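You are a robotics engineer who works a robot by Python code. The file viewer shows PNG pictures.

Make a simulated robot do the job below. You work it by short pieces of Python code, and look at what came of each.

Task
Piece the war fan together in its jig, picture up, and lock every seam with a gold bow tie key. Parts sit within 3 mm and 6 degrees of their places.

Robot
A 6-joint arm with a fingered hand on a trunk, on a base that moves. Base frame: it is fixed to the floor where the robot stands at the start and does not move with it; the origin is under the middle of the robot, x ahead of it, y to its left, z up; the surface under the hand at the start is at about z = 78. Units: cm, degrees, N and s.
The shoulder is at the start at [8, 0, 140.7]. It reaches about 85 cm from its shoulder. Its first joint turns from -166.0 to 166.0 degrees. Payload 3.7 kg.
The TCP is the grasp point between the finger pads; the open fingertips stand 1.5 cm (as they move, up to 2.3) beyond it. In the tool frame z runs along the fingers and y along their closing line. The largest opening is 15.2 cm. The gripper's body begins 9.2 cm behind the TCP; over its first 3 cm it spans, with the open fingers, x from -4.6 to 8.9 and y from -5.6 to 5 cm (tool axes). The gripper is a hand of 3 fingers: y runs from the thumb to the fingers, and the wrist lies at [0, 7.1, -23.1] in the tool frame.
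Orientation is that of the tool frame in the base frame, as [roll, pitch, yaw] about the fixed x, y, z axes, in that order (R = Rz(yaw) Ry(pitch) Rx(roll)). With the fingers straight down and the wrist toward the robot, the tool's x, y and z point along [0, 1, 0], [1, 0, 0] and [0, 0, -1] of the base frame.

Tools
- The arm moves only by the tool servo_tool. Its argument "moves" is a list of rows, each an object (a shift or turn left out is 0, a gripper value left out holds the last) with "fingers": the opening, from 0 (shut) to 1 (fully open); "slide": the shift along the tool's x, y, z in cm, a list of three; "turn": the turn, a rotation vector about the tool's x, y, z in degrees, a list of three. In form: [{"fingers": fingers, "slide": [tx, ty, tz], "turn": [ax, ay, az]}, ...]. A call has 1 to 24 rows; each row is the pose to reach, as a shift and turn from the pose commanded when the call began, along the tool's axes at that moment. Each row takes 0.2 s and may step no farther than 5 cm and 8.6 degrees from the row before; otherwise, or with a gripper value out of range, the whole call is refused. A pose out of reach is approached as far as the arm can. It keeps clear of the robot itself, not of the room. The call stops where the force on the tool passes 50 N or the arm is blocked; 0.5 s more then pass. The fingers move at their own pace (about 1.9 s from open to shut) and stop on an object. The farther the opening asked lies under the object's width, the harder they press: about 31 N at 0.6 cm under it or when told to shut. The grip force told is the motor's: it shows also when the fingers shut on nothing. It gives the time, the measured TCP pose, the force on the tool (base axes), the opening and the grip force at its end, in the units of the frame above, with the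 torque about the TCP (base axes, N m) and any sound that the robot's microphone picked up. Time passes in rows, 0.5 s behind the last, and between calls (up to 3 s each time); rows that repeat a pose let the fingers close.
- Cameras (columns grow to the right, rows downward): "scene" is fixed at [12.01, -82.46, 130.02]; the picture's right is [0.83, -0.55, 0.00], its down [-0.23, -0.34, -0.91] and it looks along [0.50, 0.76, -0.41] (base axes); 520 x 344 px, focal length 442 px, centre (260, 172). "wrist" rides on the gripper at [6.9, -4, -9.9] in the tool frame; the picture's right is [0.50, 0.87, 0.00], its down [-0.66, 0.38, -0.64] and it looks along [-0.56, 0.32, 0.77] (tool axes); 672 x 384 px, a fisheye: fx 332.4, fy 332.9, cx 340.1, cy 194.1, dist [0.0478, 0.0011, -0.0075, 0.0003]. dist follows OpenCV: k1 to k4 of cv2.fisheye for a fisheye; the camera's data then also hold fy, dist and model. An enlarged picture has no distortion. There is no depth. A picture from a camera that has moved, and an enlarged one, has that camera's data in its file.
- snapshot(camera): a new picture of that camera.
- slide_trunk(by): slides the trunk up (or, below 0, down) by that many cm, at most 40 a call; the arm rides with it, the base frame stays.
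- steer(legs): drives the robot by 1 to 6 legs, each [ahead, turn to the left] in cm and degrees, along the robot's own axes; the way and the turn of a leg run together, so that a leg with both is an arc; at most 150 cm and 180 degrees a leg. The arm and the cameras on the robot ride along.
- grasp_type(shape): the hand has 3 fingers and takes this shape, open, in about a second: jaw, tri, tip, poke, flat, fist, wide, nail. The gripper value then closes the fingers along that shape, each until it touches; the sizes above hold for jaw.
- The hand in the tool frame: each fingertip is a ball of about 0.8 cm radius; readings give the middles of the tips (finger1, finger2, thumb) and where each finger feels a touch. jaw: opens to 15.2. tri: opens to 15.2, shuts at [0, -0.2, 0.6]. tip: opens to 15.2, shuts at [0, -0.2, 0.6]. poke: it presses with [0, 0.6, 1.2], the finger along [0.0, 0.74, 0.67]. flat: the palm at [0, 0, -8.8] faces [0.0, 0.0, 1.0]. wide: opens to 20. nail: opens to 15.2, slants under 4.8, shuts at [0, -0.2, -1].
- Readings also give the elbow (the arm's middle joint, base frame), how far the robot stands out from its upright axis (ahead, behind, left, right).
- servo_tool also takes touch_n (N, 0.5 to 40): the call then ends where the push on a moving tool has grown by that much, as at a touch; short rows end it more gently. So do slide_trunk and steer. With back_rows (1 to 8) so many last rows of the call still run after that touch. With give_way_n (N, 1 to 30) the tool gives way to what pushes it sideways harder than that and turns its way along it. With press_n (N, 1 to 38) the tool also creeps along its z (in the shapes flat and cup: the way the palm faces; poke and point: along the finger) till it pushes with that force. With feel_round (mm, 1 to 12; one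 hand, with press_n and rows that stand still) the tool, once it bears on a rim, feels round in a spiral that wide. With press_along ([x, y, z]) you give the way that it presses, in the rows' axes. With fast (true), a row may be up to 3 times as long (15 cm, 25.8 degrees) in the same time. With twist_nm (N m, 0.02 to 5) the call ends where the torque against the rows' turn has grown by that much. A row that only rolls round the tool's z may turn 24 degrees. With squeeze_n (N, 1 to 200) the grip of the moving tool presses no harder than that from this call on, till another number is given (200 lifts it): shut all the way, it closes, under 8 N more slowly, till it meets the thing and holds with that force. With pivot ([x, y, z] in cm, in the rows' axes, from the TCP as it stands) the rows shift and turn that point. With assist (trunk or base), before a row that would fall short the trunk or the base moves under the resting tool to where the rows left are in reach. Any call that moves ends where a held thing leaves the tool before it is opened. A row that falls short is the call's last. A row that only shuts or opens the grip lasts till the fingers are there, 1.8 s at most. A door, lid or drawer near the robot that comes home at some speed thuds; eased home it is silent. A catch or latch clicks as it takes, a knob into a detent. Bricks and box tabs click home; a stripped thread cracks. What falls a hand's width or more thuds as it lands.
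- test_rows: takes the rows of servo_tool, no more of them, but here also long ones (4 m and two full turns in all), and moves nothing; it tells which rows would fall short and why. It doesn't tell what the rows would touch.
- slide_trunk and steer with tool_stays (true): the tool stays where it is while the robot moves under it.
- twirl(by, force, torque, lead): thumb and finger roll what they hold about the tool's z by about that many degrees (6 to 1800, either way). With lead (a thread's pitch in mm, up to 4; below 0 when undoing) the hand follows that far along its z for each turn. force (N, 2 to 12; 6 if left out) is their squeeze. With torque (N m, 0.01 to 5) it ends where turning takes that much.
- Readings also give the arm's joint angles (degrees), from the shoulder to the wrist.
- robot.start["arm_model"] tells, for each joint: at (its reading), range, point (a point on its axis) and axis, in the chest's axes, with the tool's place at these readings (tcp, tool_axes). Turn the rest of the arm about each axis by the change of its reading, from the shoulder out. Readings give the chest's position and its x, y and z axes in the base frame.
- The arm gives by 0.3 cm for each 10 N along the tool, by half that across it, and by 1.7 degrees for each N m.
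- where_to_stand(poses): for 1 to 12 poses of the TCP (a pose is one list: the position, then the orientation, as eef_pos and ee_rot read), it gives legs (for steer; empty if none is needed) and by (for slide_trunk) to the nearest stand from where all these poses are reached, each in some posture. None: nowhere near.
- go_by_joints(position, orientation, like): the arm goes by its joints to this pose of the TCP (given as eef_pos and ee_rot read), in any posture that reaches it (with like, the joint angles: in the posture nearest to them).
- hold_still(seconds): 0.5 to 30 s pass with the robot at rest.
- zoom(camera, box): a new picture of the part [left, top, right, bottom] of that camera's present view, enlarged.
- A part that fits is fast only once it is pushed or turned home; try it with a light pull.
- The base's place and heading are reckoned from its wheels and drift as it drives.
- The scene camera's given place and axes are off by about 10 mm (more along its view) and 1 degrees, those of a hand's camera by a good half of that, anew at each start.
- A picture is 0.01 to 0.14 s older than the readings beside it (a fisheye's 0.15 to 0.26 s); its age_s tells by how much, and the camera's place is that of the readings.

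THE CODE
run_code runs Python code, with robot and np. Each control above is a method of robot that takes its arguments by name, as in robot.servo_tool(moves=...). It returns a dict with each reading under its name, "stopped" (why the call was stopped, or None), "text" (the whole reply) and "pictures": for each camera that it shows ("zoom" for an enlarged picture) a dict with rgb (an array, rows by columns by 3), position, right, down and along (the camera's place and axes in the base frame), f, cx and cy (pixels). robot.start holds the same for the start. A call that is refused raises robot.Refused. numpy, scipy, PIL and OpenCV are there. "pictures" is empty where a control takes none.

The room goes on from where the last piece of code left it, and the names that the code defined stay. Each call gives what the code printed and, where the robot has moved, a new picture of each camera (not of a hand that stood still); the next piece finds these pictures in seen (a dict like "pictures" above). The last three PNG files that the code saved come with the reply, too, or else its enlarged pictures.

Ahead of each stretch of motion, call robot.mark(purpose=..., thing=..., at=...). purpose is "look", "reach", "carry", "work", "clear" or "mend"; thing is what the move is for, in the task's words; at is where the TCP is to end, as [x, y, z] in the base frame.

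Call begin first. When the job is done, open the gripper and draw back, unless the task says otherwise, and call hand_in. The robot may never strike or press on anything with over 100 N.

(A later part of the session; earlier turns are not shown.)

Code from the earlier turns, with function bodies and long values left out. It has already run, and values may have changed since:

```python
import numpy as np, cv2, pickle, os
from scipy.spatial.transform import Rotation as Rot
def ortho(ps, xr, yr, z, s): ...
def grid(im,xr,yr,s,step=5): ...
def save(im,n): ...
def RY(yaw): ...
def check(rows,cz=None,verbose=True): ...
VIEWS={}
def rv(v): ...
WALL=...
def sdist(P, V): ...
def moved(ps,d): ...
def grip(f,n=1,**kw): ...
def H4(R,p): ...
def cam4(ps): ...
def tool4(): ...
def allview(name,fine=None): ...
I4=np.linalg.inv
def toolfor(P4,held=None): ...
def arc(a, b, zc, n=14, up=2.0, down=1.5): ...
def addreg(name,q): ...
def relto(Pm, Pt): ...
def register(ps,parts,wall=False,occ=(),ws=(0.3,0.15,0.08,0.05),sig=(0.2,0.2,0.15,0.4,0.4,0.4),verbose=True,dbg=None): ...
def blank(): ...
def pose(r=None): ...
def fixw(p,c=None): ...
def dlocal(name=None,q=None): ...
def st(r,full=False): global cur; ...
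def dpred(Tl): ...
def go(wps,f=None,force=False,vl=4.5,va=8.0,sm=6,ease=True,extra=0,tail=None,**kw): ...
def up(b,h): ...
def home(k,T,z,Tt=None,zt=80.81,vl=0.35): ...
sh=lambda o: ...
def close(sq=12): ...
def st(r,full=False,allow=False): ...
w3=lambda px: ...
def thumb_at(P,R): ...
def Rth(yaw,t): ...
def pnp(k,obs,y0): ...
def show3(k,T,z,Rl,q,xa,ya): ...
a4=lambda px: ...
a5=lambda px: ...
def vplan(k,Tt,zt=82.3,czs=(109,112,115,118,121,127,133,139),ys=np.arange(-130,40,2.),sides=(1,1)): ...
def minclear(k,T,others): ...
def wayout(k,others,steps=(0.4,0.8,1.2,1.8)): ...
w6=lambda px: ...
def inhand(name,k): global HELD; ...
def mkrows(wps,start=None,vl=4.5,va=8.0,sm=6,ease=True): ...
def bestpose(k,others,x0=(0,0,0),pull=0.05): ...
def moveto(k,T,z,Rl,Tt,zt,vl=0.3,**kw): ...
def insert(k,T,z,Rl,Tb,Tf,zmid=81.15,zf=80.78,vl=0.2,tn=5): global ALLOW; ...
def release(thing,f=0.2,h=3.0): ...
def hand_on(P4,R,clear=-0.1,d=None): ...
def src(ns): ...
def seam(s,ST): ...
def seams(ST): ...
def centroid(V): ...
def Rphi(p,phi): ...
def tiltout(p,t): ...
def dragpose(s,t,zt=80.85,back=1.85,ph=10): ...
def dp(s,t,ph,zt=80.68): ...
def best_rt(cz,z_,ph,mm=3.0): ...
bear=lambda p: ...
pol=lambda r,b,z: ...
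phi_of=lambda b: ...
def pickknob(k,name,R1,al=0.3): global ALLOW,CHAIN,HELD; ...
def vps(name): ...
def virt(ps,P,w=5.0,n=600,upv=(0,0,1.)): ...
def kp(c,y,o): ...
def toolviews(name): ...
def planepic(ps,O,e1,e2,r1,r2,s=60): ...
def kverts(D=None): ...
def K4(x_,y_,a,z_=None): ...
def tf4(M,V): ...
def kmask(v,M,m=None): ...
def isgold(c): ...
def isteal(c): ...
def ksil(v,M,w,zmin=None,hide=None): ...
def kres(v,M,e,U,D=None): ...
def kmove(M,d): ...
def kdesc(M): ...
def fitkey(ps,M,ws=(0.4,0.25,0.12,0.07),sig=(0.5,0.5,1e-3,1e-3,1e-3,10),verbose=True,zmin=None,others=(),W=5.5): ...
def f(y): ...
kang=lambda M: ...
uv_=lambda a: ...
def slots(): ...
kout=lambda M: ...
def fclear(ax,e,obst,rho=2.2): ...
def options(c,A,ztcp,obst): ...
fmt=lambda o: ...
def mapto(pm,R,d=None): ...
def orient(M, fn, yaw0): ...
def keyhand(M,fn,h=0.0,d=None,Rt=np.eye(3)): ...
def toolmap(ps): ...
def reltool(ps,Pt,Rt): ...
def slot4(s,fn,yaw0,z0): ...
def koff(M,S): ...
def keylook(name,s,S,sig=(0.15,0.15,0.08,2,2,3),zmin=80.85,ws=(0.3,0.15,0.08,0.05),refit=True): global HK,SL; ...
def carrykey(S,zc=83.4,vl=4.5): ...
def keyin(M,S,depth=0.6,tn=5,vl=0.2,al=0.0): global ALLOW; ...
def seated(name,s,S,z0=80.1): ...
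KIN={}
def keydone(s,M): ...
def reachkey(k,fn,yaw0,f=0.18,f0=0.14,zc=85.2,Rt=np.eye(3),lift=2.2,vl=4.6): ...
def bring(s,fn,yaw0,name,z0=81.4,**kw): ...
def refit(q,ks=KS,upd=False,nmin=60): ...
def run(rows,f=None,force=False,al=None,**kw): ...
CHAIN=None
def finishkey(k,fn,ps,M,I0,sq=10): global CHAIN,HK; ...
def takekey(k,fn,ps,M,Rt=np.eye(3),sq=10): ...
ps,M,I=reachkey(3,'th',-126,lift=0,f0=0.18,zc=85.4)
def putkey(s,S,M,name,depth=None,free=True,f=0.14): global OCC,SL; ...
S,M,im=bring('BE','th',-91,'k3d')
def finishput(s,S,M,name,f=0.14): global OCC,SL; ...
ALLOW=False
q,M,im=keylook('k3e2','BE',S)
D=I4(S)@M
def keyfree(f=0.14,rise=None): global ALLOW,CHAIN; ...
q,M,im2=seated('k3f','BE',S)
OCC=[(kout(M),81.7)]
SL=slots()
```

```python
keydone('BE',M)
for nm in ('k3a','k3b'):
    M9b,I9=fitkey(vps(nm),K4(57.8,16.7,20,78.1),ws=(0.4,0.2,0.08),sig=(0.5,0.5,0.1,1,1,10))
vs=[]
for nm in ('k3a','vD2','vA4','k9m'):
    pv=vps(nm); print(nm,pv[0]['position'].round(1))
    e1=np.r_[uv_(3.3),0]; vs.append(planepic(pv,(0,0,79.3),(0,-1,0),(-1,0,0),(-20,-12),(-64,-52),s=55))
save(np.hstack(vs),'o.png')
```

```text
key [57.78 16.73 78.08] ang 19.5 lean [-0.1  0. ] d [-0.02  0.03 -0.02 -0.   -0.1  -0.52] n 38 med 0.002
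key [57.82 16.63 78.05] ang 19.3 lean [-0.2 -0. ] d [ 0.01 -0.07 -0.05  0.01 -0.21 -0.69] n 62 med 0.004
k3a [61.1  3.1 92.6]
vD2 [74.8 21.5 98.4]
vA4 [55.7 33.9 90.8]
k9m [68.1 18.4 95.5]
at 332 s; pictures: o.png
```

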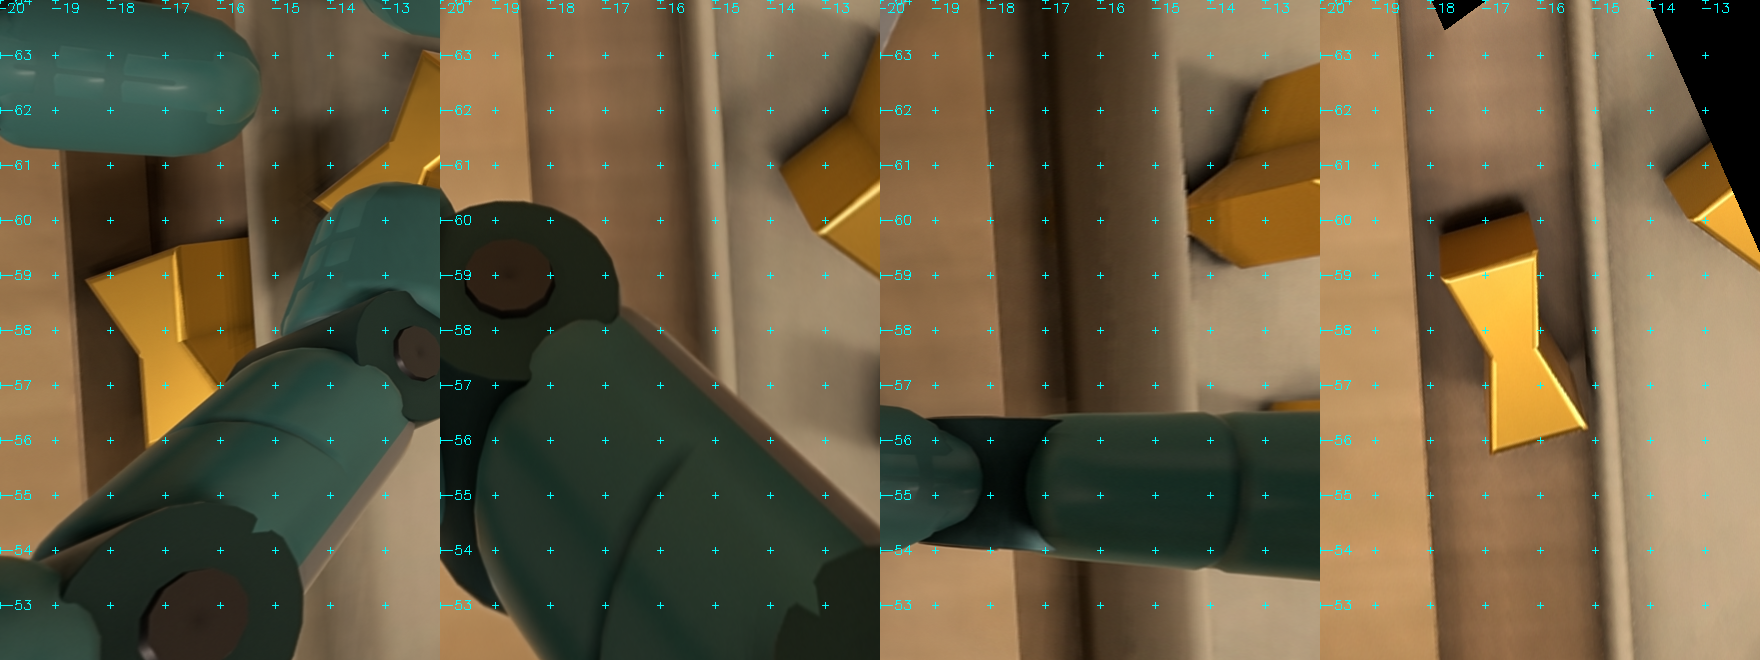

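```python
M9=K4(57.8,16.66,19.4,78.1)
def finger(al,rho):
    # centre line of one finger in the grasp frame: tip, distal joint, middle joint
    e=np.r_[uv_(al),0]; return np.array([e*rho+[0,0,0.62],e*(rho+1.1)+[0,0,-1.3],e*(rho*0.85+3.55)+[0,0,-4.1]])
def fpts(al,rho):
    F=finger(al,rho); return np.vstack([np.linspace(F[0],F[1],8),np.linspace(F[1],F[2],8)[1:]])
def chan(P,r=0.85):
    c,s_=np.cos(np.radians(3.3)),np.sin(np.radians(3.3)); yb=(P[:,1]-18.33)*c-(P[:,0]-59)*s_; yr=(P[:,1]-15.03)*c-(P[:,0]-59)*s_
    board=np.hypot(np.maximum(-yb,0),np.maximum(P[:,2]-79.6,0)); rim=np.hypot(yr,np.maximum(P[:,2]-79.38,0))-0.26
    fan=np.hypot(np.maximum(sdist(P[:,:2],WALL)-1.2,0),np.maximum(P[:,2]-80.8,0))
    return np.array([board.min(),rim.min(),fan.min(),(P[:,2]-np.where(yr<0,78.4,78.0)).min()])-r
def pinchpose(ang,tilt,lat=0.0,zc=79.33,M=None):
    M=M9 if M is None else M
    R=rv(np.r_[uv_(ang),0]*-tilt)@RY(ang+180); c=np.r_[M[:2,3]+lat*uv_(ang+90),zc]; return c-R@np.array([0,1.33,0.62]),R
for ang in (6,9,12):
    for tilt in (18,24,28,32,36):
        for lat in (0,-0.2):
            p,R=pinchpose(ang,tilt,lat); G=H4(R,p)
            fo=np.min([chan(tf4(G,fpts(a,r_))) for a in (30,150) for r_ in (3.35,2.66)],0); th=[chan(tf4(G,fpts(-90,r_)))[1] for r_ in (2.66,1.7,1.25,0.8)]
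            ms=[round(float(check([(mapto(p,R),R),(mapto(p,R)+[0,0,3],R)],cz,False)[0])) for cz in (125,128,131.4,135)]
            print(ang,tilt,lat,'fingers',fo.round(2),'thumb-rim',np.round(th,2),'m',ms)
blank()
```

```text
6 18 0 fingers [-0.13  0.48  1.1   0.37] thumb-rim [ 1.3   0.37 -0.05 -0.42] m [-6, -3, 2, -6]
6 18 -0.2 fingers [0.03 0.28 1.22 0.37] thumb-rim [ 1.47  0.53  0.1  -0.31] m [-6, -3, 2, -6]
6 24 0 fingers [-0.24  0.48  0.73  0.34] thumb-rim [ 1.39  0.48  0.09 -0.26] m [-6, -2, -5, -15]
6 24 -0.2 fingers [-0.1   0.28  0.85  0.34] thumb-rim [ 1.55  0.62  0.21 -0.18] m [-6, -2, -4, -14]
6 28 0 fingers [-0.33  0.48  0.48  0.32] thumb-rim [ 1.47  0.57  0.19 -0.14] m [-6, -2, -11, -21]
6 28 -0.2 fingers [-0.18  0.28  0.58  0.32] thumb-rim [ 1.61  0.7   0.29 -0.09] m [-6, -2, -10, -20]
6 32 0 fingers [-0.42  0.48  0.23  0.3 ] thumb-rim [ 1.55  0.67  0.3  -0.03] m [-6, -8, -16, -27]
6 32 -0.2 fingers [-0.28  0.28  0.3   0.3 ] thumb-rim [1.68 0.78 0.38 0.01] m [-6, -7, -16, -26]
6 36 0 fingers [-0.5   0.48 -0.05  0.28] thumb-rim [1.65 0.78 0.41 0.09] m [-6, -13, -23, -33]
6 36 -0.2 fingers [-0.38  0.28  0.02  0.28] thumb-rim [1.76 0.87 0.47 0.11] m [-5, -13, -22, -32]
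9 18 0 fingers [-0.28  0.36  1.    0.37] thumb-rim [ 1.28  0.36 -0.05 -0.42] m [-4, -1, 3, -4]
9 18 -0.2 fingers [-0.11  0.16  1.11  0.37] thumb-rim [ 1.46  0.52  0.09 -0.31] m [-4, -1, 3, -4]
9 24 0 fingers [-0.37  0.36  0.64  0.34] thumb-rim [ 1.38  0.48  0.08 -0.26] m [-4, -1, -2, -12]
9 24 -0.2 fingers [-0.23  0.16  0.75  0.34] thumb-rim [ 1.54  0.62  0.2  -0.18] m [-4, -1, -2, -12]
9 28 0 fingers [-0.43  0.36  0.39  0.32] thumb-rim [ 1.46  0.57  0.18 -0.14] m [-4, -1, -7, -18]
9 28 -0.2 fingers [-0.32  0.16  0.5   0.32] thumb-rim [ 1.6   0.69  0.28 -0.09] m [-4, -1, -7, -17]
9 32 0 fingers [-0.52  0.36  0.14  0.3 ] thumb-rim [ 1.55  0.67  0.29 -0.03] m [-4, -4, -13, -24]
9 32 -0.2 fingers [-0.4   0.16  0.24  0.3 ] thumb-rim [1.68 0.77 0.37 0.01] m [-4, -4, -13, -23]
9 36 0 fingers [-0.61  0.36 -0.1   0.28] thumb-rim [1.64 0.77 0.41 0.09] m [-4, -10, -19, -30]
9 36 -0.2 fingers [-0.49  0.16 -0.03  0.28] thumb-rim [1.76 0.86 0.47 0.11] m [-4, -10, -19, -29]
12 18 0 fingers [-0.4   0.24  0.92  0.37] thumb-rim [ 1.26  0.34 -0.07 -0.43] m [-3, 0, 5, -1]
12 18 -0.2 fingers [-0.25  0.04  1.02  0.37] thumb-rim [ 1.43  0.5   0.08 -0.32] m [-2, 1, 5, -1]
12 24 0 fingers [-0.51  0.24  0.56  0.34] thumb-rim [ 1.36  0.46  0.07 -0.26] m [-3, 0, 1, -9]
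12 24 -0.2 fingers [-0.35  0.04  0.66  0.34] thumb-rim [ 1.52  0.6   0.19 -0.19] m [-2, 0, 1, -9]
12 28 0 fingers [-0.57  0.24  0.32  0.32] thumb-rim [ 1.44  0.56  0.18 -0.15] m [-3, 0, -4, -15]
12 28 -0.2 fingers [-0.42  0.04  0.42  0.32] thumb-rim [ 1.58  0.68  0.27 -0.09] m [-2, 0, -4, -14]
12 32 0 fingers [-0.63  0.24  0.08  0.3 ] thumb-rim [ 1.53  0.66  0.29 -0.03] m [-3, -1, -10, -20]
12 32 -0.2 fingers [-0.51  0.04  0.18  0.3 ] thumb-rim [1.66 0.76 0.37 0.01] m [-3, 0, -10, -20]
12 36 0 fingers [-0.69  0.24 -0.16  0.28] thumb-rim [1.63 0.77 0.4  0.09] m [-3, -6, -16, -26]
12 36 -0.2 fingers [-0.59  0.04 -0.06  0.28] thumb-rim [1.74 0.85 0.46 0.11] m [-3, -6, -15, -26]
at 332 s; pictures: o.png
```

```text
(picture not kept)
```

```python
allview('k3g'); print(robot.hold_still.__doc__ if False else '',cur['fingertips'],cur['gripper_width'])
ims=[planepic(toolviews(nm),(0.7,0,0),(0,1,0),(0,0,1),(-7,1),(-7,3)) for nm in ('k4b','k3g','k9c','k4c')]; save(np.hstack(ims),'o.png')
for ang in (6,9,12):
    for tilt in (4,7,10):
        for lat in (0,-0.1,-0.2):
            p,R=pinchpose(ang,tilt,lat,zc=79.2); G=H4(R,p)
            fo=np.min([chan(tf4(G,fpts(a,r_))) for a in (30,150) for r_ in (3.35,2.66)],0); th=[chan(tf4(G,fpts(-90,r_)))[[1,3]].round(2).tolist() for r_ in (3.35,2.66)]
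            ms=[round(float(check([(mapto(p,R),R),(mapto(p,R)+[0,0,3],R)],cz,False)[0]),1) for cz in (131.4,133,135)]
            print(ang,tilt,lat,'fingers',fo.round(2),'thumb',th,'m',ms)
```

```text
[[1.35, 0.78, 0.38], [-1.42, 0.8, 0.4], [-0.02, -1.59, 0.34]] 2.53
6 4 0 fingers [0.04 0.48 1.82 0.33] thumb [[1.86, 0.28], [1.17, 0.23]] m [2.8, 5.4, 8.9]
6 4 -0.1 fingers [0.13 0.38 1.89 0.33] thumb [[1.96, 0.28], [1.27, 0.23]] m [2.8, 5.4, 8.9]
6 4 -0.2 fingers [0.23 0.28 1.97 0.33] thumb [[2.06, 0.28], [1.37, 0.23]] m [2.8, 5.4, 8.9]
6 7 0 fingers [-0.01  0.48  1.66  0.31] thumb [[1.86, 0.52], [1.17, 0.44]] m [2.6, 5.1, 6.8]
6 7 -0.1 fingers [0.08 0.38 1.73 0.31] thumb [[1.96, 0.52], [1.27, 0.44]] m [2.6, 5.1, 7.0]
6 7 -0.2 fingers [0.18 0.28 1.8  0.31] thumb [[2.06, 0.52], [1.37, 0.44]] m [2.6, 5.1, 7.1]
6 10 0 fingers [-0.06  0.48  1.49  0.29] thumb [[1.87, 0.76], [1.18, 0.64]] m [2.4, 4.9, 3.4]
6 10 -0.1 fingers [0.03 0.38 1.55 0.29] thumb [[1.96, 0.76], [1.27, 0.64]] m [2.4, 4.9, 3.6]
6 10 -0.2 fingers [0.13 0.28 1.62 0.29] thumb [[2.06, 0.76], [1.37, 0.64]] m [2.4, 5.0, 3.8]
9 4 0 fingers [-0.11  0.36  1.68  0.33] thumb [[1.84, 0.28], [1.16, 0.23]] m [4.3, 6.8, 10.2]
9 4 -0.1 fingers [-0.02  0.26  1.75  0.33] thumb [[1.94, 0.28], [1.26, 0.23]] m [4.3, 6.8, 10.2]
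9 4 -0.2 fingers [0.07 0.16 1.82 0.33] thumb [[2.04, 0.28], [1.36, 0.23]] m [4.3, 6.9, 10.3]
9 7 0 fingers [-0.16  0.36  1.53  0.31] thumb [[1.84, 0.52], [1.16, 0.44]] m [4.0, 6.5, 8.5]
9 7 -0.1 fingers [-0.07  0.26  1.6   0.31] thumb [[1.94, 0.52], [1.25, 0.44]] m [4.0, 6.5, 8.7]
9 7 -0.2 fingers [0.02 0.16 1.67 0.31] thumb [[2.04, 0.52], [1.35, 0.44]] m [4.1, 6.6, 8.8]
9 10 0 fingers [-0.21  0.36  1.37  0.29] thumb [[1.85, 0.76], [1.16, 0.64]] m [3.8, 6.3, 5.3]
9 10 -0.1 fingers [-0.12  0.26  1.44  0.29] thumb [[1.95, 0.76], [1.26, 0.64]] m [3.8, 6.3, 5.5]
9 10 -0.2 fingers [-0.03  0.16  1.5   0.29] thumb [[2.04, 0.76], [1.36, 0.64]] m [3.9, 6.3, 5.6]
12 4 0 fingers [-0.25  0.24  1.56  0.33] thumb [[1.81, 0.28], [1.13, 0.23]] m [5.8, 8.3, 11.6]
12 4 -0.1 fingers [-0.17  0.14  1.63  0.33] thumb [[1.91, 0.28], [1.23, 0.23]] m [5.8, 8.3, 11.6]
12 4 -0.2 fingers [-0.08  0.04  1.69  0.33] thumb [[2.01, 0.28], [1.33, 0.23]] m [5.9, 8.3, 11.7]
12 7 0 fingers [-0.3   0.24  1.41  0.31] thumb [[1.81, 0.52], [1.13, 0.44]] m [5.5, 8.0, 10.2]
12 7 -0.1 fingers [-0.22  0.14  1.48  0.31] thumb [[1.91, 0.52], [1.23, 0.44]] m [5.6, 8.0, 10.4]
12 7 -0.2 fingers [-0.13  0.04  1.54  0.31] thumb [[2.01, 0.52], [1.33, 0.44]] m [5.6, 8.0, 10.5]
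12 10 0 fingers [-0.35  0.24  1.26  0.29] thumb [[1.82, 0.76], [1.14, 0.64]] m [5.3, 7.7, 7.3]
12 10 -0.1 fingers [-0.27  0.14  1.32  0.29] thumb [[1.92, 0.76], [1.23, 0.64]] m [5.4, 7.7, 7.4]
12 10 -0.2 fingers [-0.18  0.04  1.39  0.29] thumb [[2.01, 0.76], [1.33, 0.64]] m [5.4, 7.8, 7.5]
at 332 s; pictures: o.png
```

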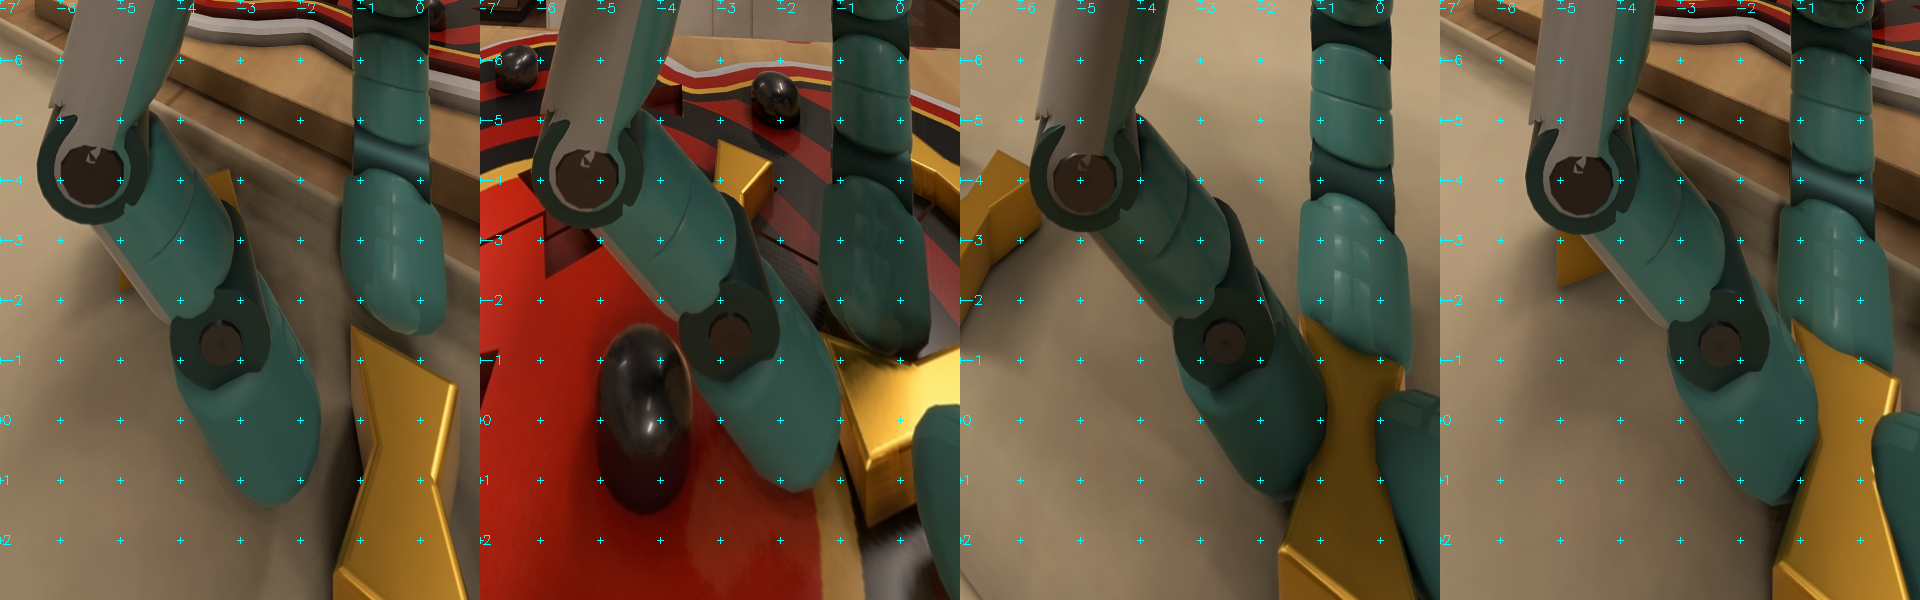

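```python
pp,Rp=pinchpose(7,4.5,-0.12,zc=79.2); hv=(mapto(pp+[0,0,2.2],Rp),Rp); a=pose()
rows=mkrows([up(a,2.2)],vl=1.1,ease=False); n0=len(rows); rows+=mkrows(arc(rows[-1],hv,85.2,up=0.3,down=1.5),start=rows[-1],vl=4.0,va=8); rows+=[rows[-1]]
robot.mark(purpose='mend',thing='gold bow tie key',at=(hv[0]-[0,0,2.2]).round(1).tolist())
run(rows,[0.175]*(n0+1)+[0.335]*(len(rows)-n0-1)); print(cur['fingertips'],cur.get('touch'))
ps=moved(allview('k9n',[200,0,480,280]),dpred(tool4())); q,d=register(ps,list('ABDEH'),wall=True); addreg('k9n',q)
M9,I=fitkey(q,M9,sig=(0.5,0.5,0.12,1e-3,1e-3,10))
im=ortho(q,(52,64),(10,21),79.6,50.5); G=toolmap(q)
save(np.hstack([I['im'],grid(im,(52,64),(10,21),50.5,1)[:605]]),'o.png'); print([tf4(G,np.array(t)).round(2) for t in cur['fingertips']])
```

```text
Traceback (most recent call last):
  File "code194", line 3, in <module>
    rows=mkrows([up(a,2.2)],vl=1.1,ease=False); n0=len(rows); rows+=mkrows(arc(rows[-1],hv,85.2,up=0.3,down=1.5),start=rows[-1],vl=4.0,va=8); rows+=[rows[-1]]
  File "code103", line 3, in mkrows
    start=start or pose(); Ps,Rs=dense(wps,start,sm)
                                 ~~~~~^^^^^^^^^^^^^^
  File "code12", line 11, in dense
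    p2=np.asarray(p2,float); n=max(1,int(np.ceil(max(np.linalg.norm(p2-p)/0.25,ang(R,R2)/0.5))))
                                                                               ~~~^^^^^^
TypeError: 'int' object is not callable
at 332 s; pictures: none, as the robot has not moved
```

```python
def ang(R,R2): return np.degrees(Rot.from_matrix(R.T@R2).magnitude())
pp,Rp=pinchpose(7,4.5,-0.12,zc=79.2); hv=(mapto(pp+[0,0,2.2],Rp),Rp); a=pose()
rows=mkrows([up(a,2.2)],vl=1.1,ease=False); n0=len(rows); rows+=mkrows(arc(rows[-1],hv,85.2,up=0.3,down=1.5),start=rows[-1],vl=4.0,va=8); rows+=[rows[-1]]
robot.mark(purpose='mend',thing='gold bow tie key',at=(hv[0]-[0,0,2.2]).round(1).tolist())
run(rows,[0.175]*(n0+1)+[0.335]*(len(rows)-n0-1)); print(cur['fingertips'],cur.get('touch'))
ps=moved(allview('k9n',[200,0,480,280]),dpred(tool4())); q,d=register(ps,list('ABDEH'),wall=True); addreg('k9n',q)
M9,I=fitkey(q,M9,sig=(0.5,0.5,0.12,1e-3,1e-3,10))
im=ortho(q,(52,64),(10,21),79.6,50.5); G=toolmap(q)
save(np.hstack([I['im'],grid(im,(52,64),(10,21),50.5,1)[:605]]),'o.png'); print([tf4(G,np.array(t)).round(2) for t in cur['fingertips']])
```

```text
rows 18 margin 3.0 Dmax 55.4 elbow z 105 jump 5 q_end [ -30.   34.    0.   62.  -44. -110.  -78.]
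t 335.5 pos [58.3  15.19 82.22] rot [-175.7    0.2 -172.9] F [-1.0, 0.1, 0.4] w 4.98 gf 0.0 cz 131.38 
  err [ 0.14  0.04 -0.02] [ 0.2 -0.1  0.1] | chain [ 0.06 -0.04 -0.07] [ 0.2 -0.2 -0.1] [-29.5, 34.3, 0.0, 62.3, -43.5, -110.2, -78.1]
[[2.85, 1.66, 0.77], [-2.91, 1.73, 0.57], [-0.05, -3.44, 0.5]] None
reg [-0.002 -0.129  0.011  0.002 -0.062 -0.061] n [51, 5, 77, 99, 20, 0, 196] med 0.004
key [57.78 16.55 78.12] ang 19.4 lean [-0.  0.] d [-0.02 -0.11  0.02 -0.   -0.   -0.01] n 66 med 0.004
[array([55.11, 16.42, 81.22]), array([60.81, 17.2 , 81.44]), array([58.6 , 11.74, 81.89])]
at 336 s; pictures: scene, wrist, o.png
```

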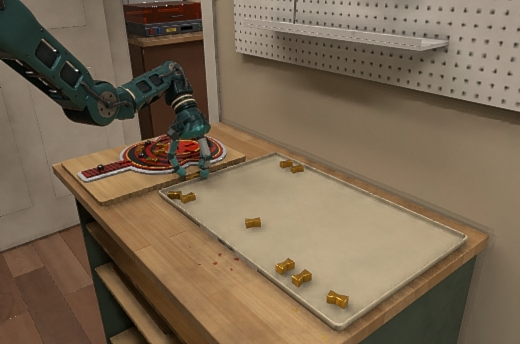

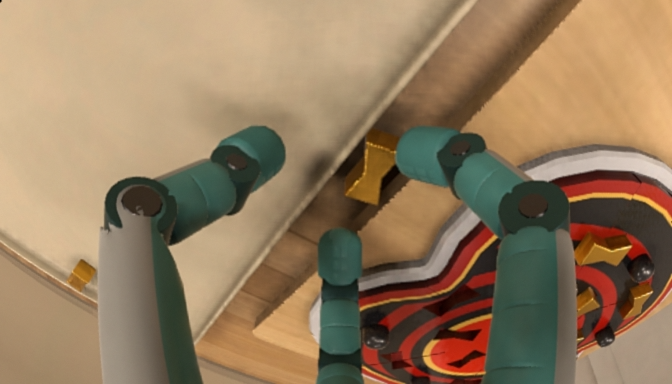

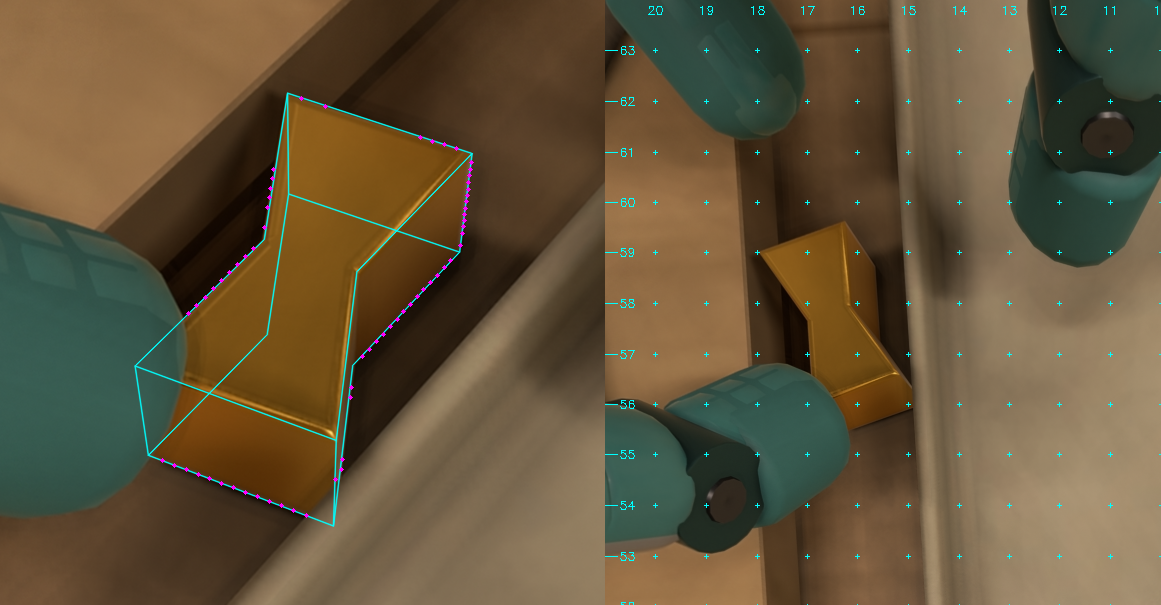

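```python
pp,Rp=pinchpose(7.5,4.5,-0.05,zc=79.22); b=reltool(q,pp,Rp)
ALLOW=True; r=go([up(b,1.4),b],vl=0.45,sm=0,extra=1,touch_n=3); ALLOW=False; print(r['fingertips'],r.get('touch'))
ps=moved(allview('k9o',[200,0,480,280]),dpred(tool4())); q,d=register(ps,list('ABDEH'),wall=True); addreg('k9o',q)
M9,I=fitkey(q,M9,sig=(0.3,0.3,0.08,1e-3,1e-3,5)); G=toolmap(q)
print([tf4(I4(M9)@G,np.array(t)).round(2) for t in cur['fingertips']],[tf4(G,np.array(t)).round(2) for t in cur['fingertips']]); save(I['im'],'o.png')
```

```text
rows 8 margin 5.1 Dmax 56.4 elbow z 105 jump 1 q_end [ -30.   34.    0.   57.  -43. -107.  -75.]
t 337.3 pos [58.14 15.1  80.09] rot [-1.754e+02 -1.000e-01 -1.726e+02] F [0.0, -1.2, 0.3] w 4.98 gf 0.1 cz 131.38 
  err [ 0.01 -0.15  0.06] [-0.1  0.  -0.2] | chain [ 0.07 -0.18 -0.01] [ 0.  -0.1 -0.3] [-29.6, 34.4, 0.0, 57.4, -42.7, -106.8, -75.1]
[[2.85, 1.66, 0.77], [-2.91, 1.73, 0.57], [-0.05, -3.44, 0.5]] None
reg [-0.019  0.023  0.019  0.042 -0.042  0.13 ] n [59, 5, 66, 54, 0, 0, 111] med 0.004
key [57.77 16.55 78.12] ang 19.5 lean [-0.  0.] d [-0.01 -0.    0.   -0.   -0.    0.07] n 67 med 0.005
[array([-2.75,  0.79,  0.99]), array([ 2.9 , -0.32,  1.18]), array([-0.97, -4.76,  1.66])] [array([54.91, 16.38, 79.11]), array([60.61, 17.22, 79.3 ]), array([58.45, 11.74, 79.79])]
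at 337 s; pictures: scene, wrist, o.png
```

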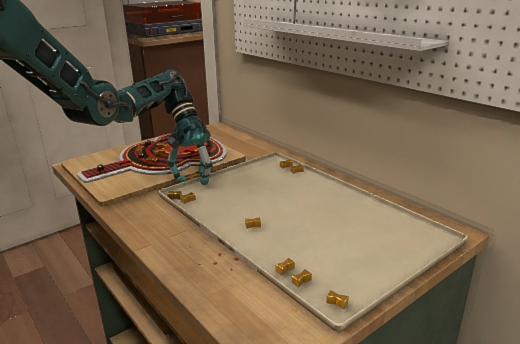

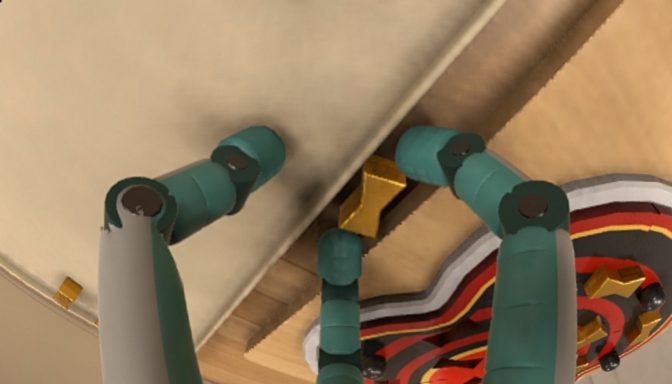

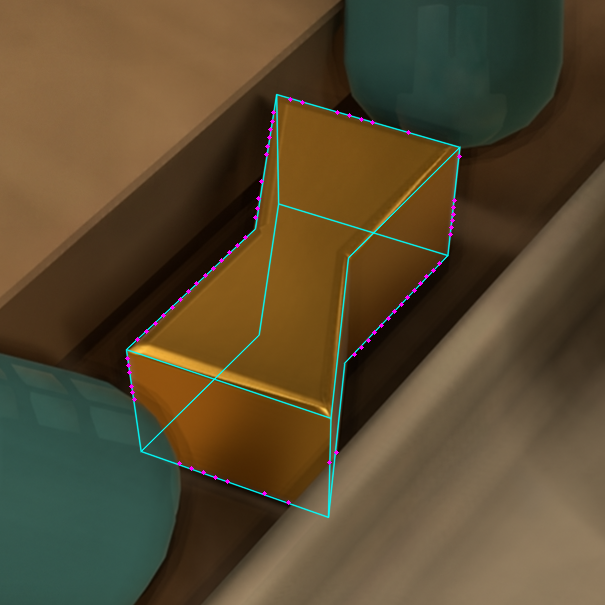

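```python
ALLOW=True; r=grip(0.2,n=3,squeeze_n=8); ALLOW=False; print(r['fingertips'],r.get('touch'))
ps=moved(allview('k9p',[200,0,480,280]),dpred(tool4())); q,d=register(ps,list('ABDEH'),wall=True); addreg('k9p',q)
M9,I=fitkey(q,M9,sig=(0.3,0.3,0.05,2,2,10)); G=toolmap(q)
print([tf4(I4(M9)@G,np.array(t)).round(2) for t in cur['fingertips']],[tf4(G,np.array(t)).round(2) for t in cur['fingertips']]); save(I['im'],'o.png')
```

```text
t 338.7 pos [58.17 15.12 80.14] rot [-1.755e+02 -1.000e-01 -1.725e+02] F [-0.07, -0.33, 0.2] w 3.39 gf 8.0 cz 131.38 
[[2.14, 1.24, 0.61], [-2.2, 1.24, 0.55], [-0.02, -1.81, 0.26]] [[1.54, 1.25, 0.55], [-1.68, 1.17, 0.67], None]
reg [-0.021 -0.002 -0.028  0.007 -0.042  0.038] n [55, 0, 68, 67, 0, 0, 109] med 0.004
key [57.9  16.44 78.12] ang 16.6 lean [ 0.4 -0.1] d [ 0.14 -0.12 -0.    0.09  0.39 -2.81] n 45 med 0.010
[array([-2.23,  0.28,  1.17]), array([ 2.05, -0.4 ,  1.26]), array([-0.58, -3.03,  1.79])] [array([55.69, 16.07, 79.31]), array([59.99, 16.64, 79.37]), array([58.23, 13.36, 79.9 ])]
at 339 s; pictures: scene, wrist, o.png
```

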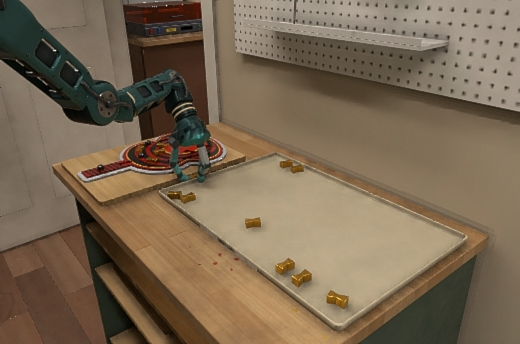

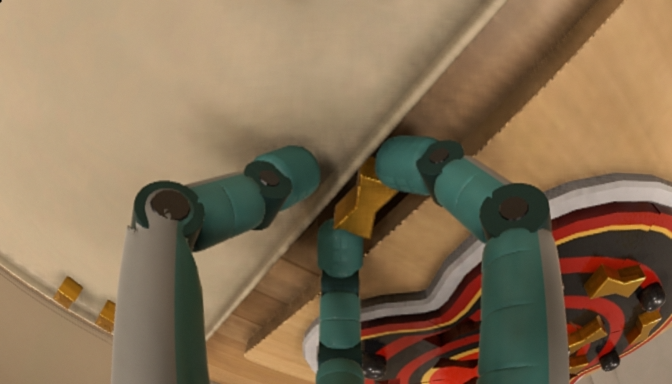

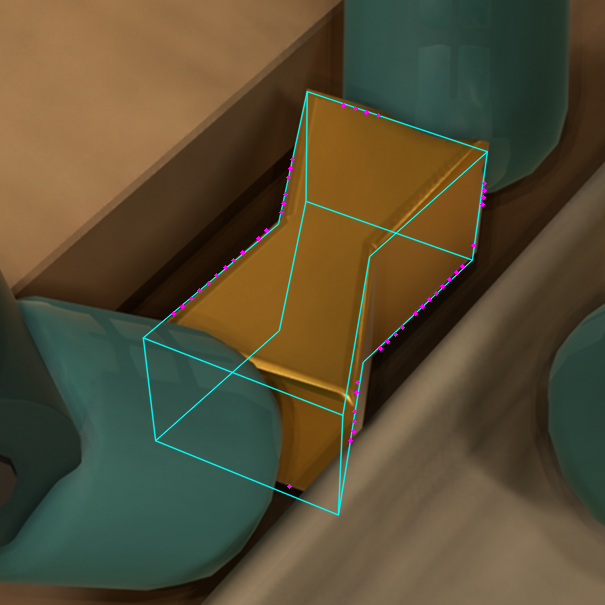

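```python
HK=I4(cam4(q))@M9; a=pose()
robot.mark(purpose='mend',thing='gold bow tie key',at=(a[0]+[0,0,2.2]).round(1).tolist())
go([(a[0]+[0,0.1,2.2],a[1])],vl=0.7,extra=1); print(cur['fingertips'],cur.get('touch'))
ps=moved(allview('k9q',[200,0,480,280]),dpred(tool4())); q,d=register(ps,list('ABDEH'),wall=True); addreg('k9q',q)
M9,I=fitkey(q,cam4(q)@HK,ws=(0.3,0.2,0.1,0.06),sig=(0.3,0.3,0.1,8,4,10)); G=toolmap(q); HK=I4(cam4(q))@M9
print([tf4(I4(M9)@G,np.array(t)).round(2) for t in cur['fingertips']]); save(np.hstack([I['v']['rgb'],I['im']]),'o.png')
```

```text
rows 6 margin 4.5 Dmax 56.2 elbow z 105 jump 1 q_end [ -30.   34.    0.   63.  -44. -110.  -79.]
t 340.2 pos [58.01 15.22 82.2 ] rot [-1.755e+02 -1.000e-01 -1.725e+02] F [-0.1, -0.2, 0.2] w 3.39 gf 7.9 cz 131.38 
  err [-0.16 -0.   -0.14] [0. 0. 0.] | chain [-0.07 -0.17 -0.1 ] [ 0.1 -0.1 -0.2] [-29.8, 33.9, 0.0, 62.9, -43.8, -110.5, -78.6]
[[2.14, 1.24, 0.61], [-2.2, 1.24, 0.55], [-0.02, -1.81, 0.26]] [[1.6, 1.26, 0.61], [-1.75, 1.23, 0.63], None]
reg [ 0.013 -0.043 -0.042 -0.004 -0.009  0.003] n [54, 2, 80, 101, 18, 0, 189] med 0.005
key [57.8  16.45 80.2 ] ang 18.4 lean [1.8 1.1] d [ 0.07 -0.01  0.03 -1.16  1.44  1.74] n 57 med 0.004
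[array([-2.29,  0.39,  1.08]), array([ 1.97, -0.43,  1.28]), array([-0.75, -2.99,  1.7 ])]
at 340 s; pictures: scene, wrist, o.png
```

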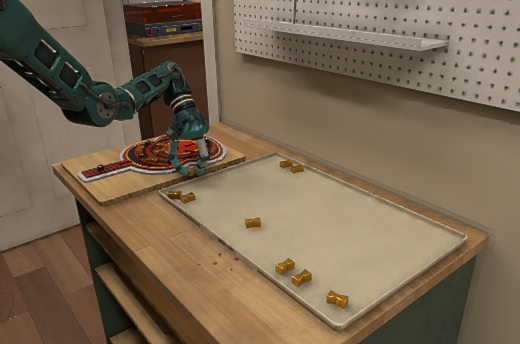

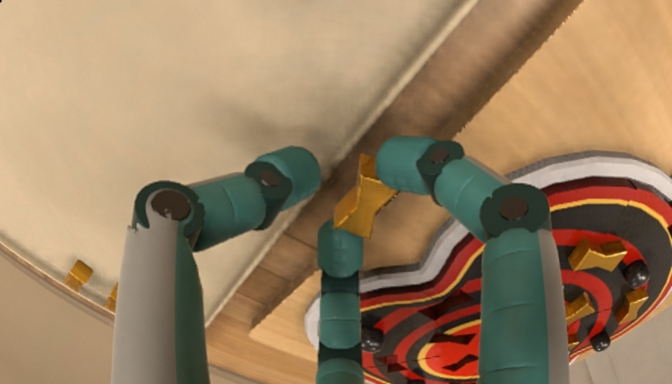

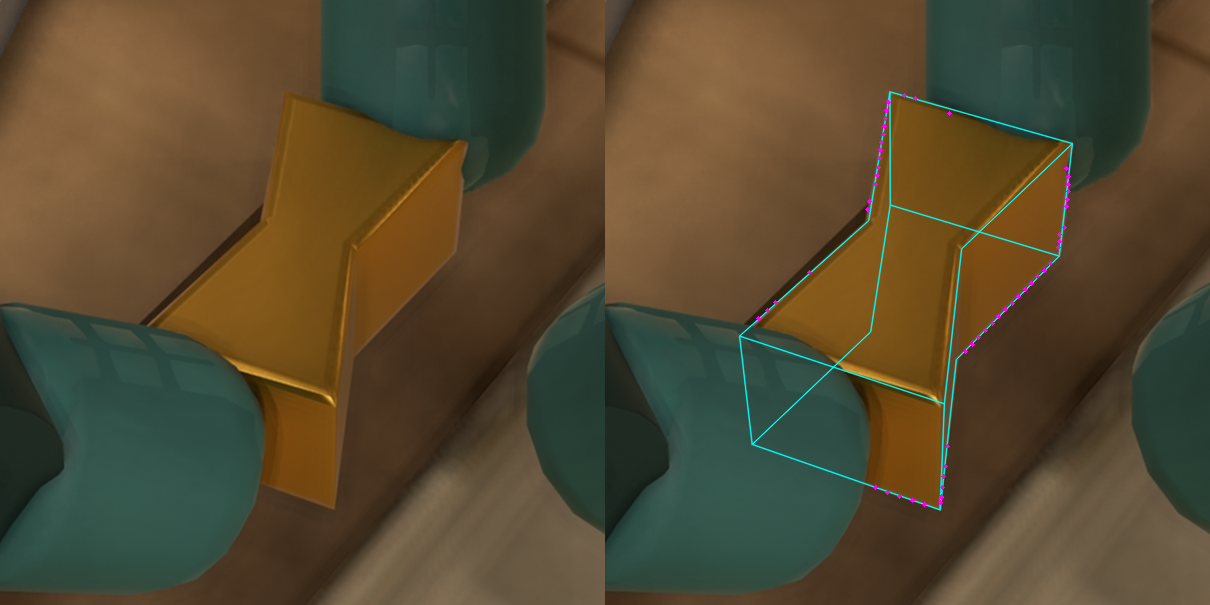

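```python
c,A=SL['BA'][:2]; S=K4(c[0],c[1],A+180,81.4); print(kang(S)); b=toolfor(S,HK); a=pose()
robot.mark(purpose='carry',thing='gold bow tie key',at=(b[0]-[0,0,0.8]).round(1).tolist())
go(arc(a,b,85.0,up=1.6,down=1.3),vl=3.0,va=6,extra=1); print(cur['fingertips'],cur.get('touch'))
q,M,im=keylook('k9r','BA',S,sig=(0.15,0.15,0.08,4,2,4)); G=toolmap(q); print([tf4(I4(M)@G,np.array(t)).round(2) for t in cur['fingertips']]); save(im,'o.png')
```

```text
57.2059867383832
rows 12 margin 2.6 Dmax 57.2 elbow z 105 jump 4 q_end [-42.  40.   0.  53. -43. -89. -94.]
t 343.1 pos [59.54 28.97 83.23] rot [-176.2    1.7 -133.8] F [0.3, -0.8, -0.2] w 3.39 gf 8.1 cz 131.38 
  err [ 0.05 -0.08 -0.11] [-0.3 -0.  -0.1] | chain [ 0.03 -0.17 -0.15] [-0.3 -0.1 -0.2] [-42.2, 40.7, 0.0, 52.5, -43.6, -88.3, -93.9]
[[2.14, 1.24, 0.61], [-2.2, 1.24, 0.55], [-0.02, -1.81, 0.26]] [[1.61, 1.27, 0.64], [-1.72, 1.23, 0.68], None]
key [58.74 30.07 81.39] ang 57.1 lean [-0.7  0.9] d [-0.01 -0.    0.   -0.68 -0.63 -0.09] n 51 med 0.005
reg [ 0.09 -0.07  0.08  0.12 -0.04  0.04] along -0.05 across -0.21 bottom over top 0.42 turn -0.1 lean [0.3 1. ] | hand in key [-0.43 -1.21  1.81]
[array([-2.28,  0.38,  1.07]), array([ 1.98, -0.43,  1.28]), array([-0.75, -3.  ,  1.64])]
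at 343 s; pictures: scene, wrist, o.png
```

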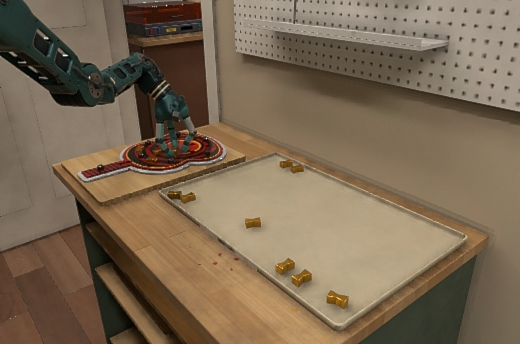

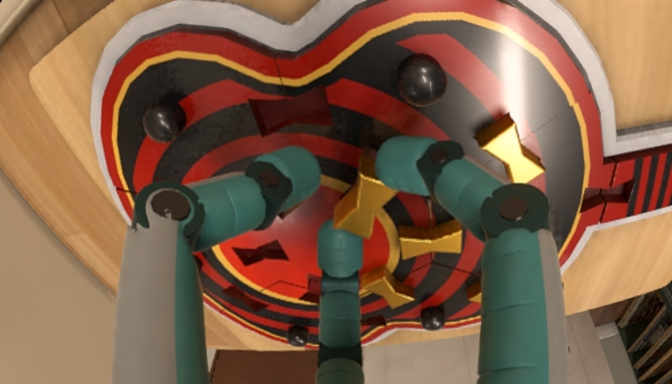

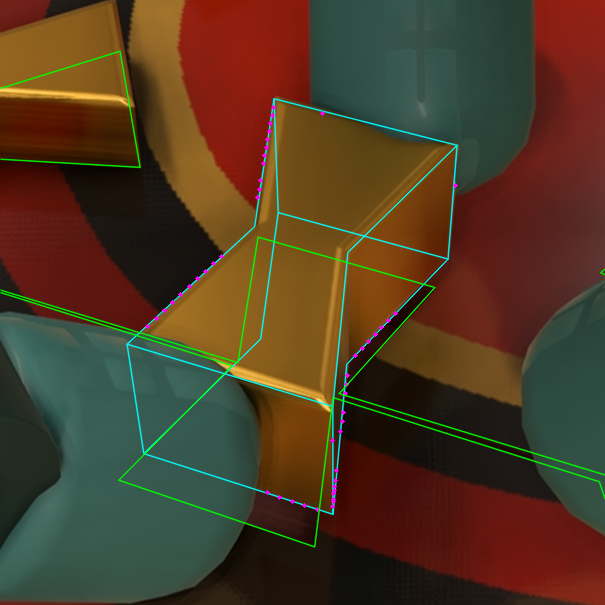

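```python
robot.mark(purpose='work',thing='gold bow tie key',at=(pose()[0]-[0,0,0.8]).round(1).tolist())
keyin(M,S,0.42,tn=4)
q,M,im=keylook('k9s','BA',S,sig=(0.15,0.15,0.08,4,2,4)); OCC=[(kout(M),82.0)]; refit(q,'BA'); save(im,'o.png')
```

```text
rows 6 margin 14.2 Dmax 57.6 elbow z 108 jump 1 q_end [-42.  41.   0.  51. -43. -87. -93.]
t 344.5 pos [59.46 29.24 82.51] rot [-177.3    2.1 -133.8] F [0.2, -0.5, 0.9] w 3.44 gf 8.1 cz 131.38 
  err [0.04 0.14 0.15] [ 0.2 -0.2 -0.1] | chain [ 0.08 -0.03  0.  ] [-0.1 -0.3 -0.3] [-42.0, 40.8, 0.0, 51.1, -42.5, -87.0, -92.9]
[[2.14, 1.24, 0.61], [-2.2, 1.24, 0.55], [-0.02, -1.81, 0.26]] [[1.61, 1.27, 0.57], [-1.62, 1.26, 0.58], None] None
key [58.57 30.32 80.6 ] ang 57.2 lean [-0.2 -0.3] d [ 0.02  0.03  0.01  0.18 -0.07  0.18] n 25 med 0.003
reg [-0.04 -0.09 -0.05 -0.08  0.06 -0.02] along 0.07 across 0.07 bottom over top -0.37 turn 0.0 lean [-0.3  0. ] | hand in key [-0.47 -1.2   1.81]
B [-0.01  0.02 -0.39] 119 | A [0. 0. 0.] 146 |
at 345 s; pictures: scene, wrist, o.png
```

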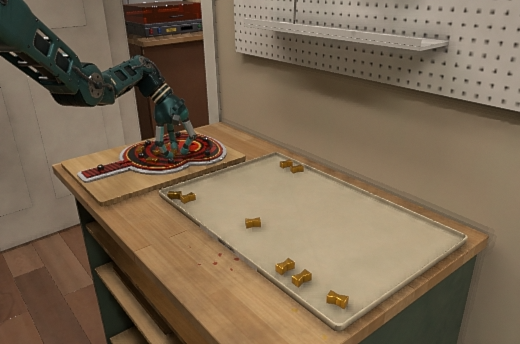

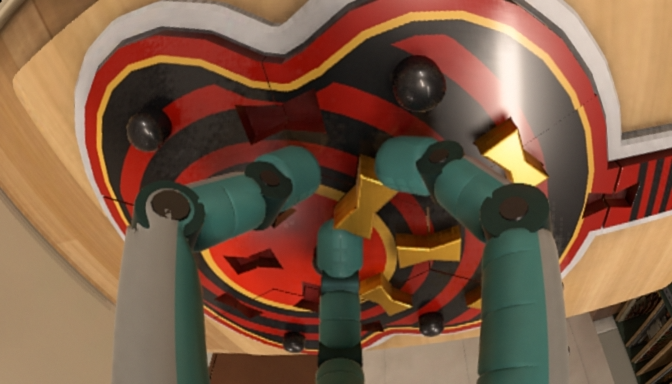

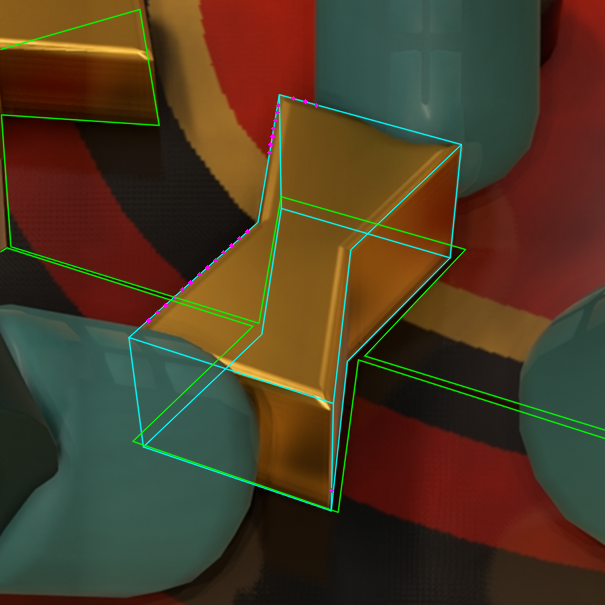

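```python
keyfree(0.29,rise=0.2)
q,M,im2=seated('k9f','BA',S); OCC=[(kout(M),81.7)]; refit(q,upd=True); SL=slots(); save(im2,'o.png')
if M[2,3]<80.2: keydone('BA',M); print('SEATED',list(KIN))
```

```text
t 346.0 pos [59.41 29.2  82.66] rot [-177.3    2.1 -133.9] F [-1.0, 0.0, -0.1] w 4.38 gf 0.0 cz 131.38 
rise 0.20 [[2.79, 1.58, 0.56], [-2.73, 1.53, 0.59], [-0.01, -3.05, 0.56]] None
key [58.61 30.23 80.14] ang 56.3 lean [ 0.2 -0.3] d [ 0.02 -0.    0.04  0.29  0.19 -0.89] n 37 med 0.002
along 0.01 across -0.01 bottom over top -0.83 turn -0.9 lean [-0.1 -0.3]
A [-0.01 -0.    0.09] 141 | B [-0.    0.01 -0.12] 150 | C [0.01 0.01 0.08] 69 | D [ 0.   -0.    0.05] 139 | E [-0.07  0.02 -0.21] 68 | F [ 0.02 -0.01 -0.01] 80 | G [ 0.02 -0.02 -0.05] 62 | H [-0.05 -0.01 -0.02] 86 | 
SEATED ['AE', 'EF', 'BF', 'BE', 'BA']
at 346 s; pictures: scene, wrist, o.png
```

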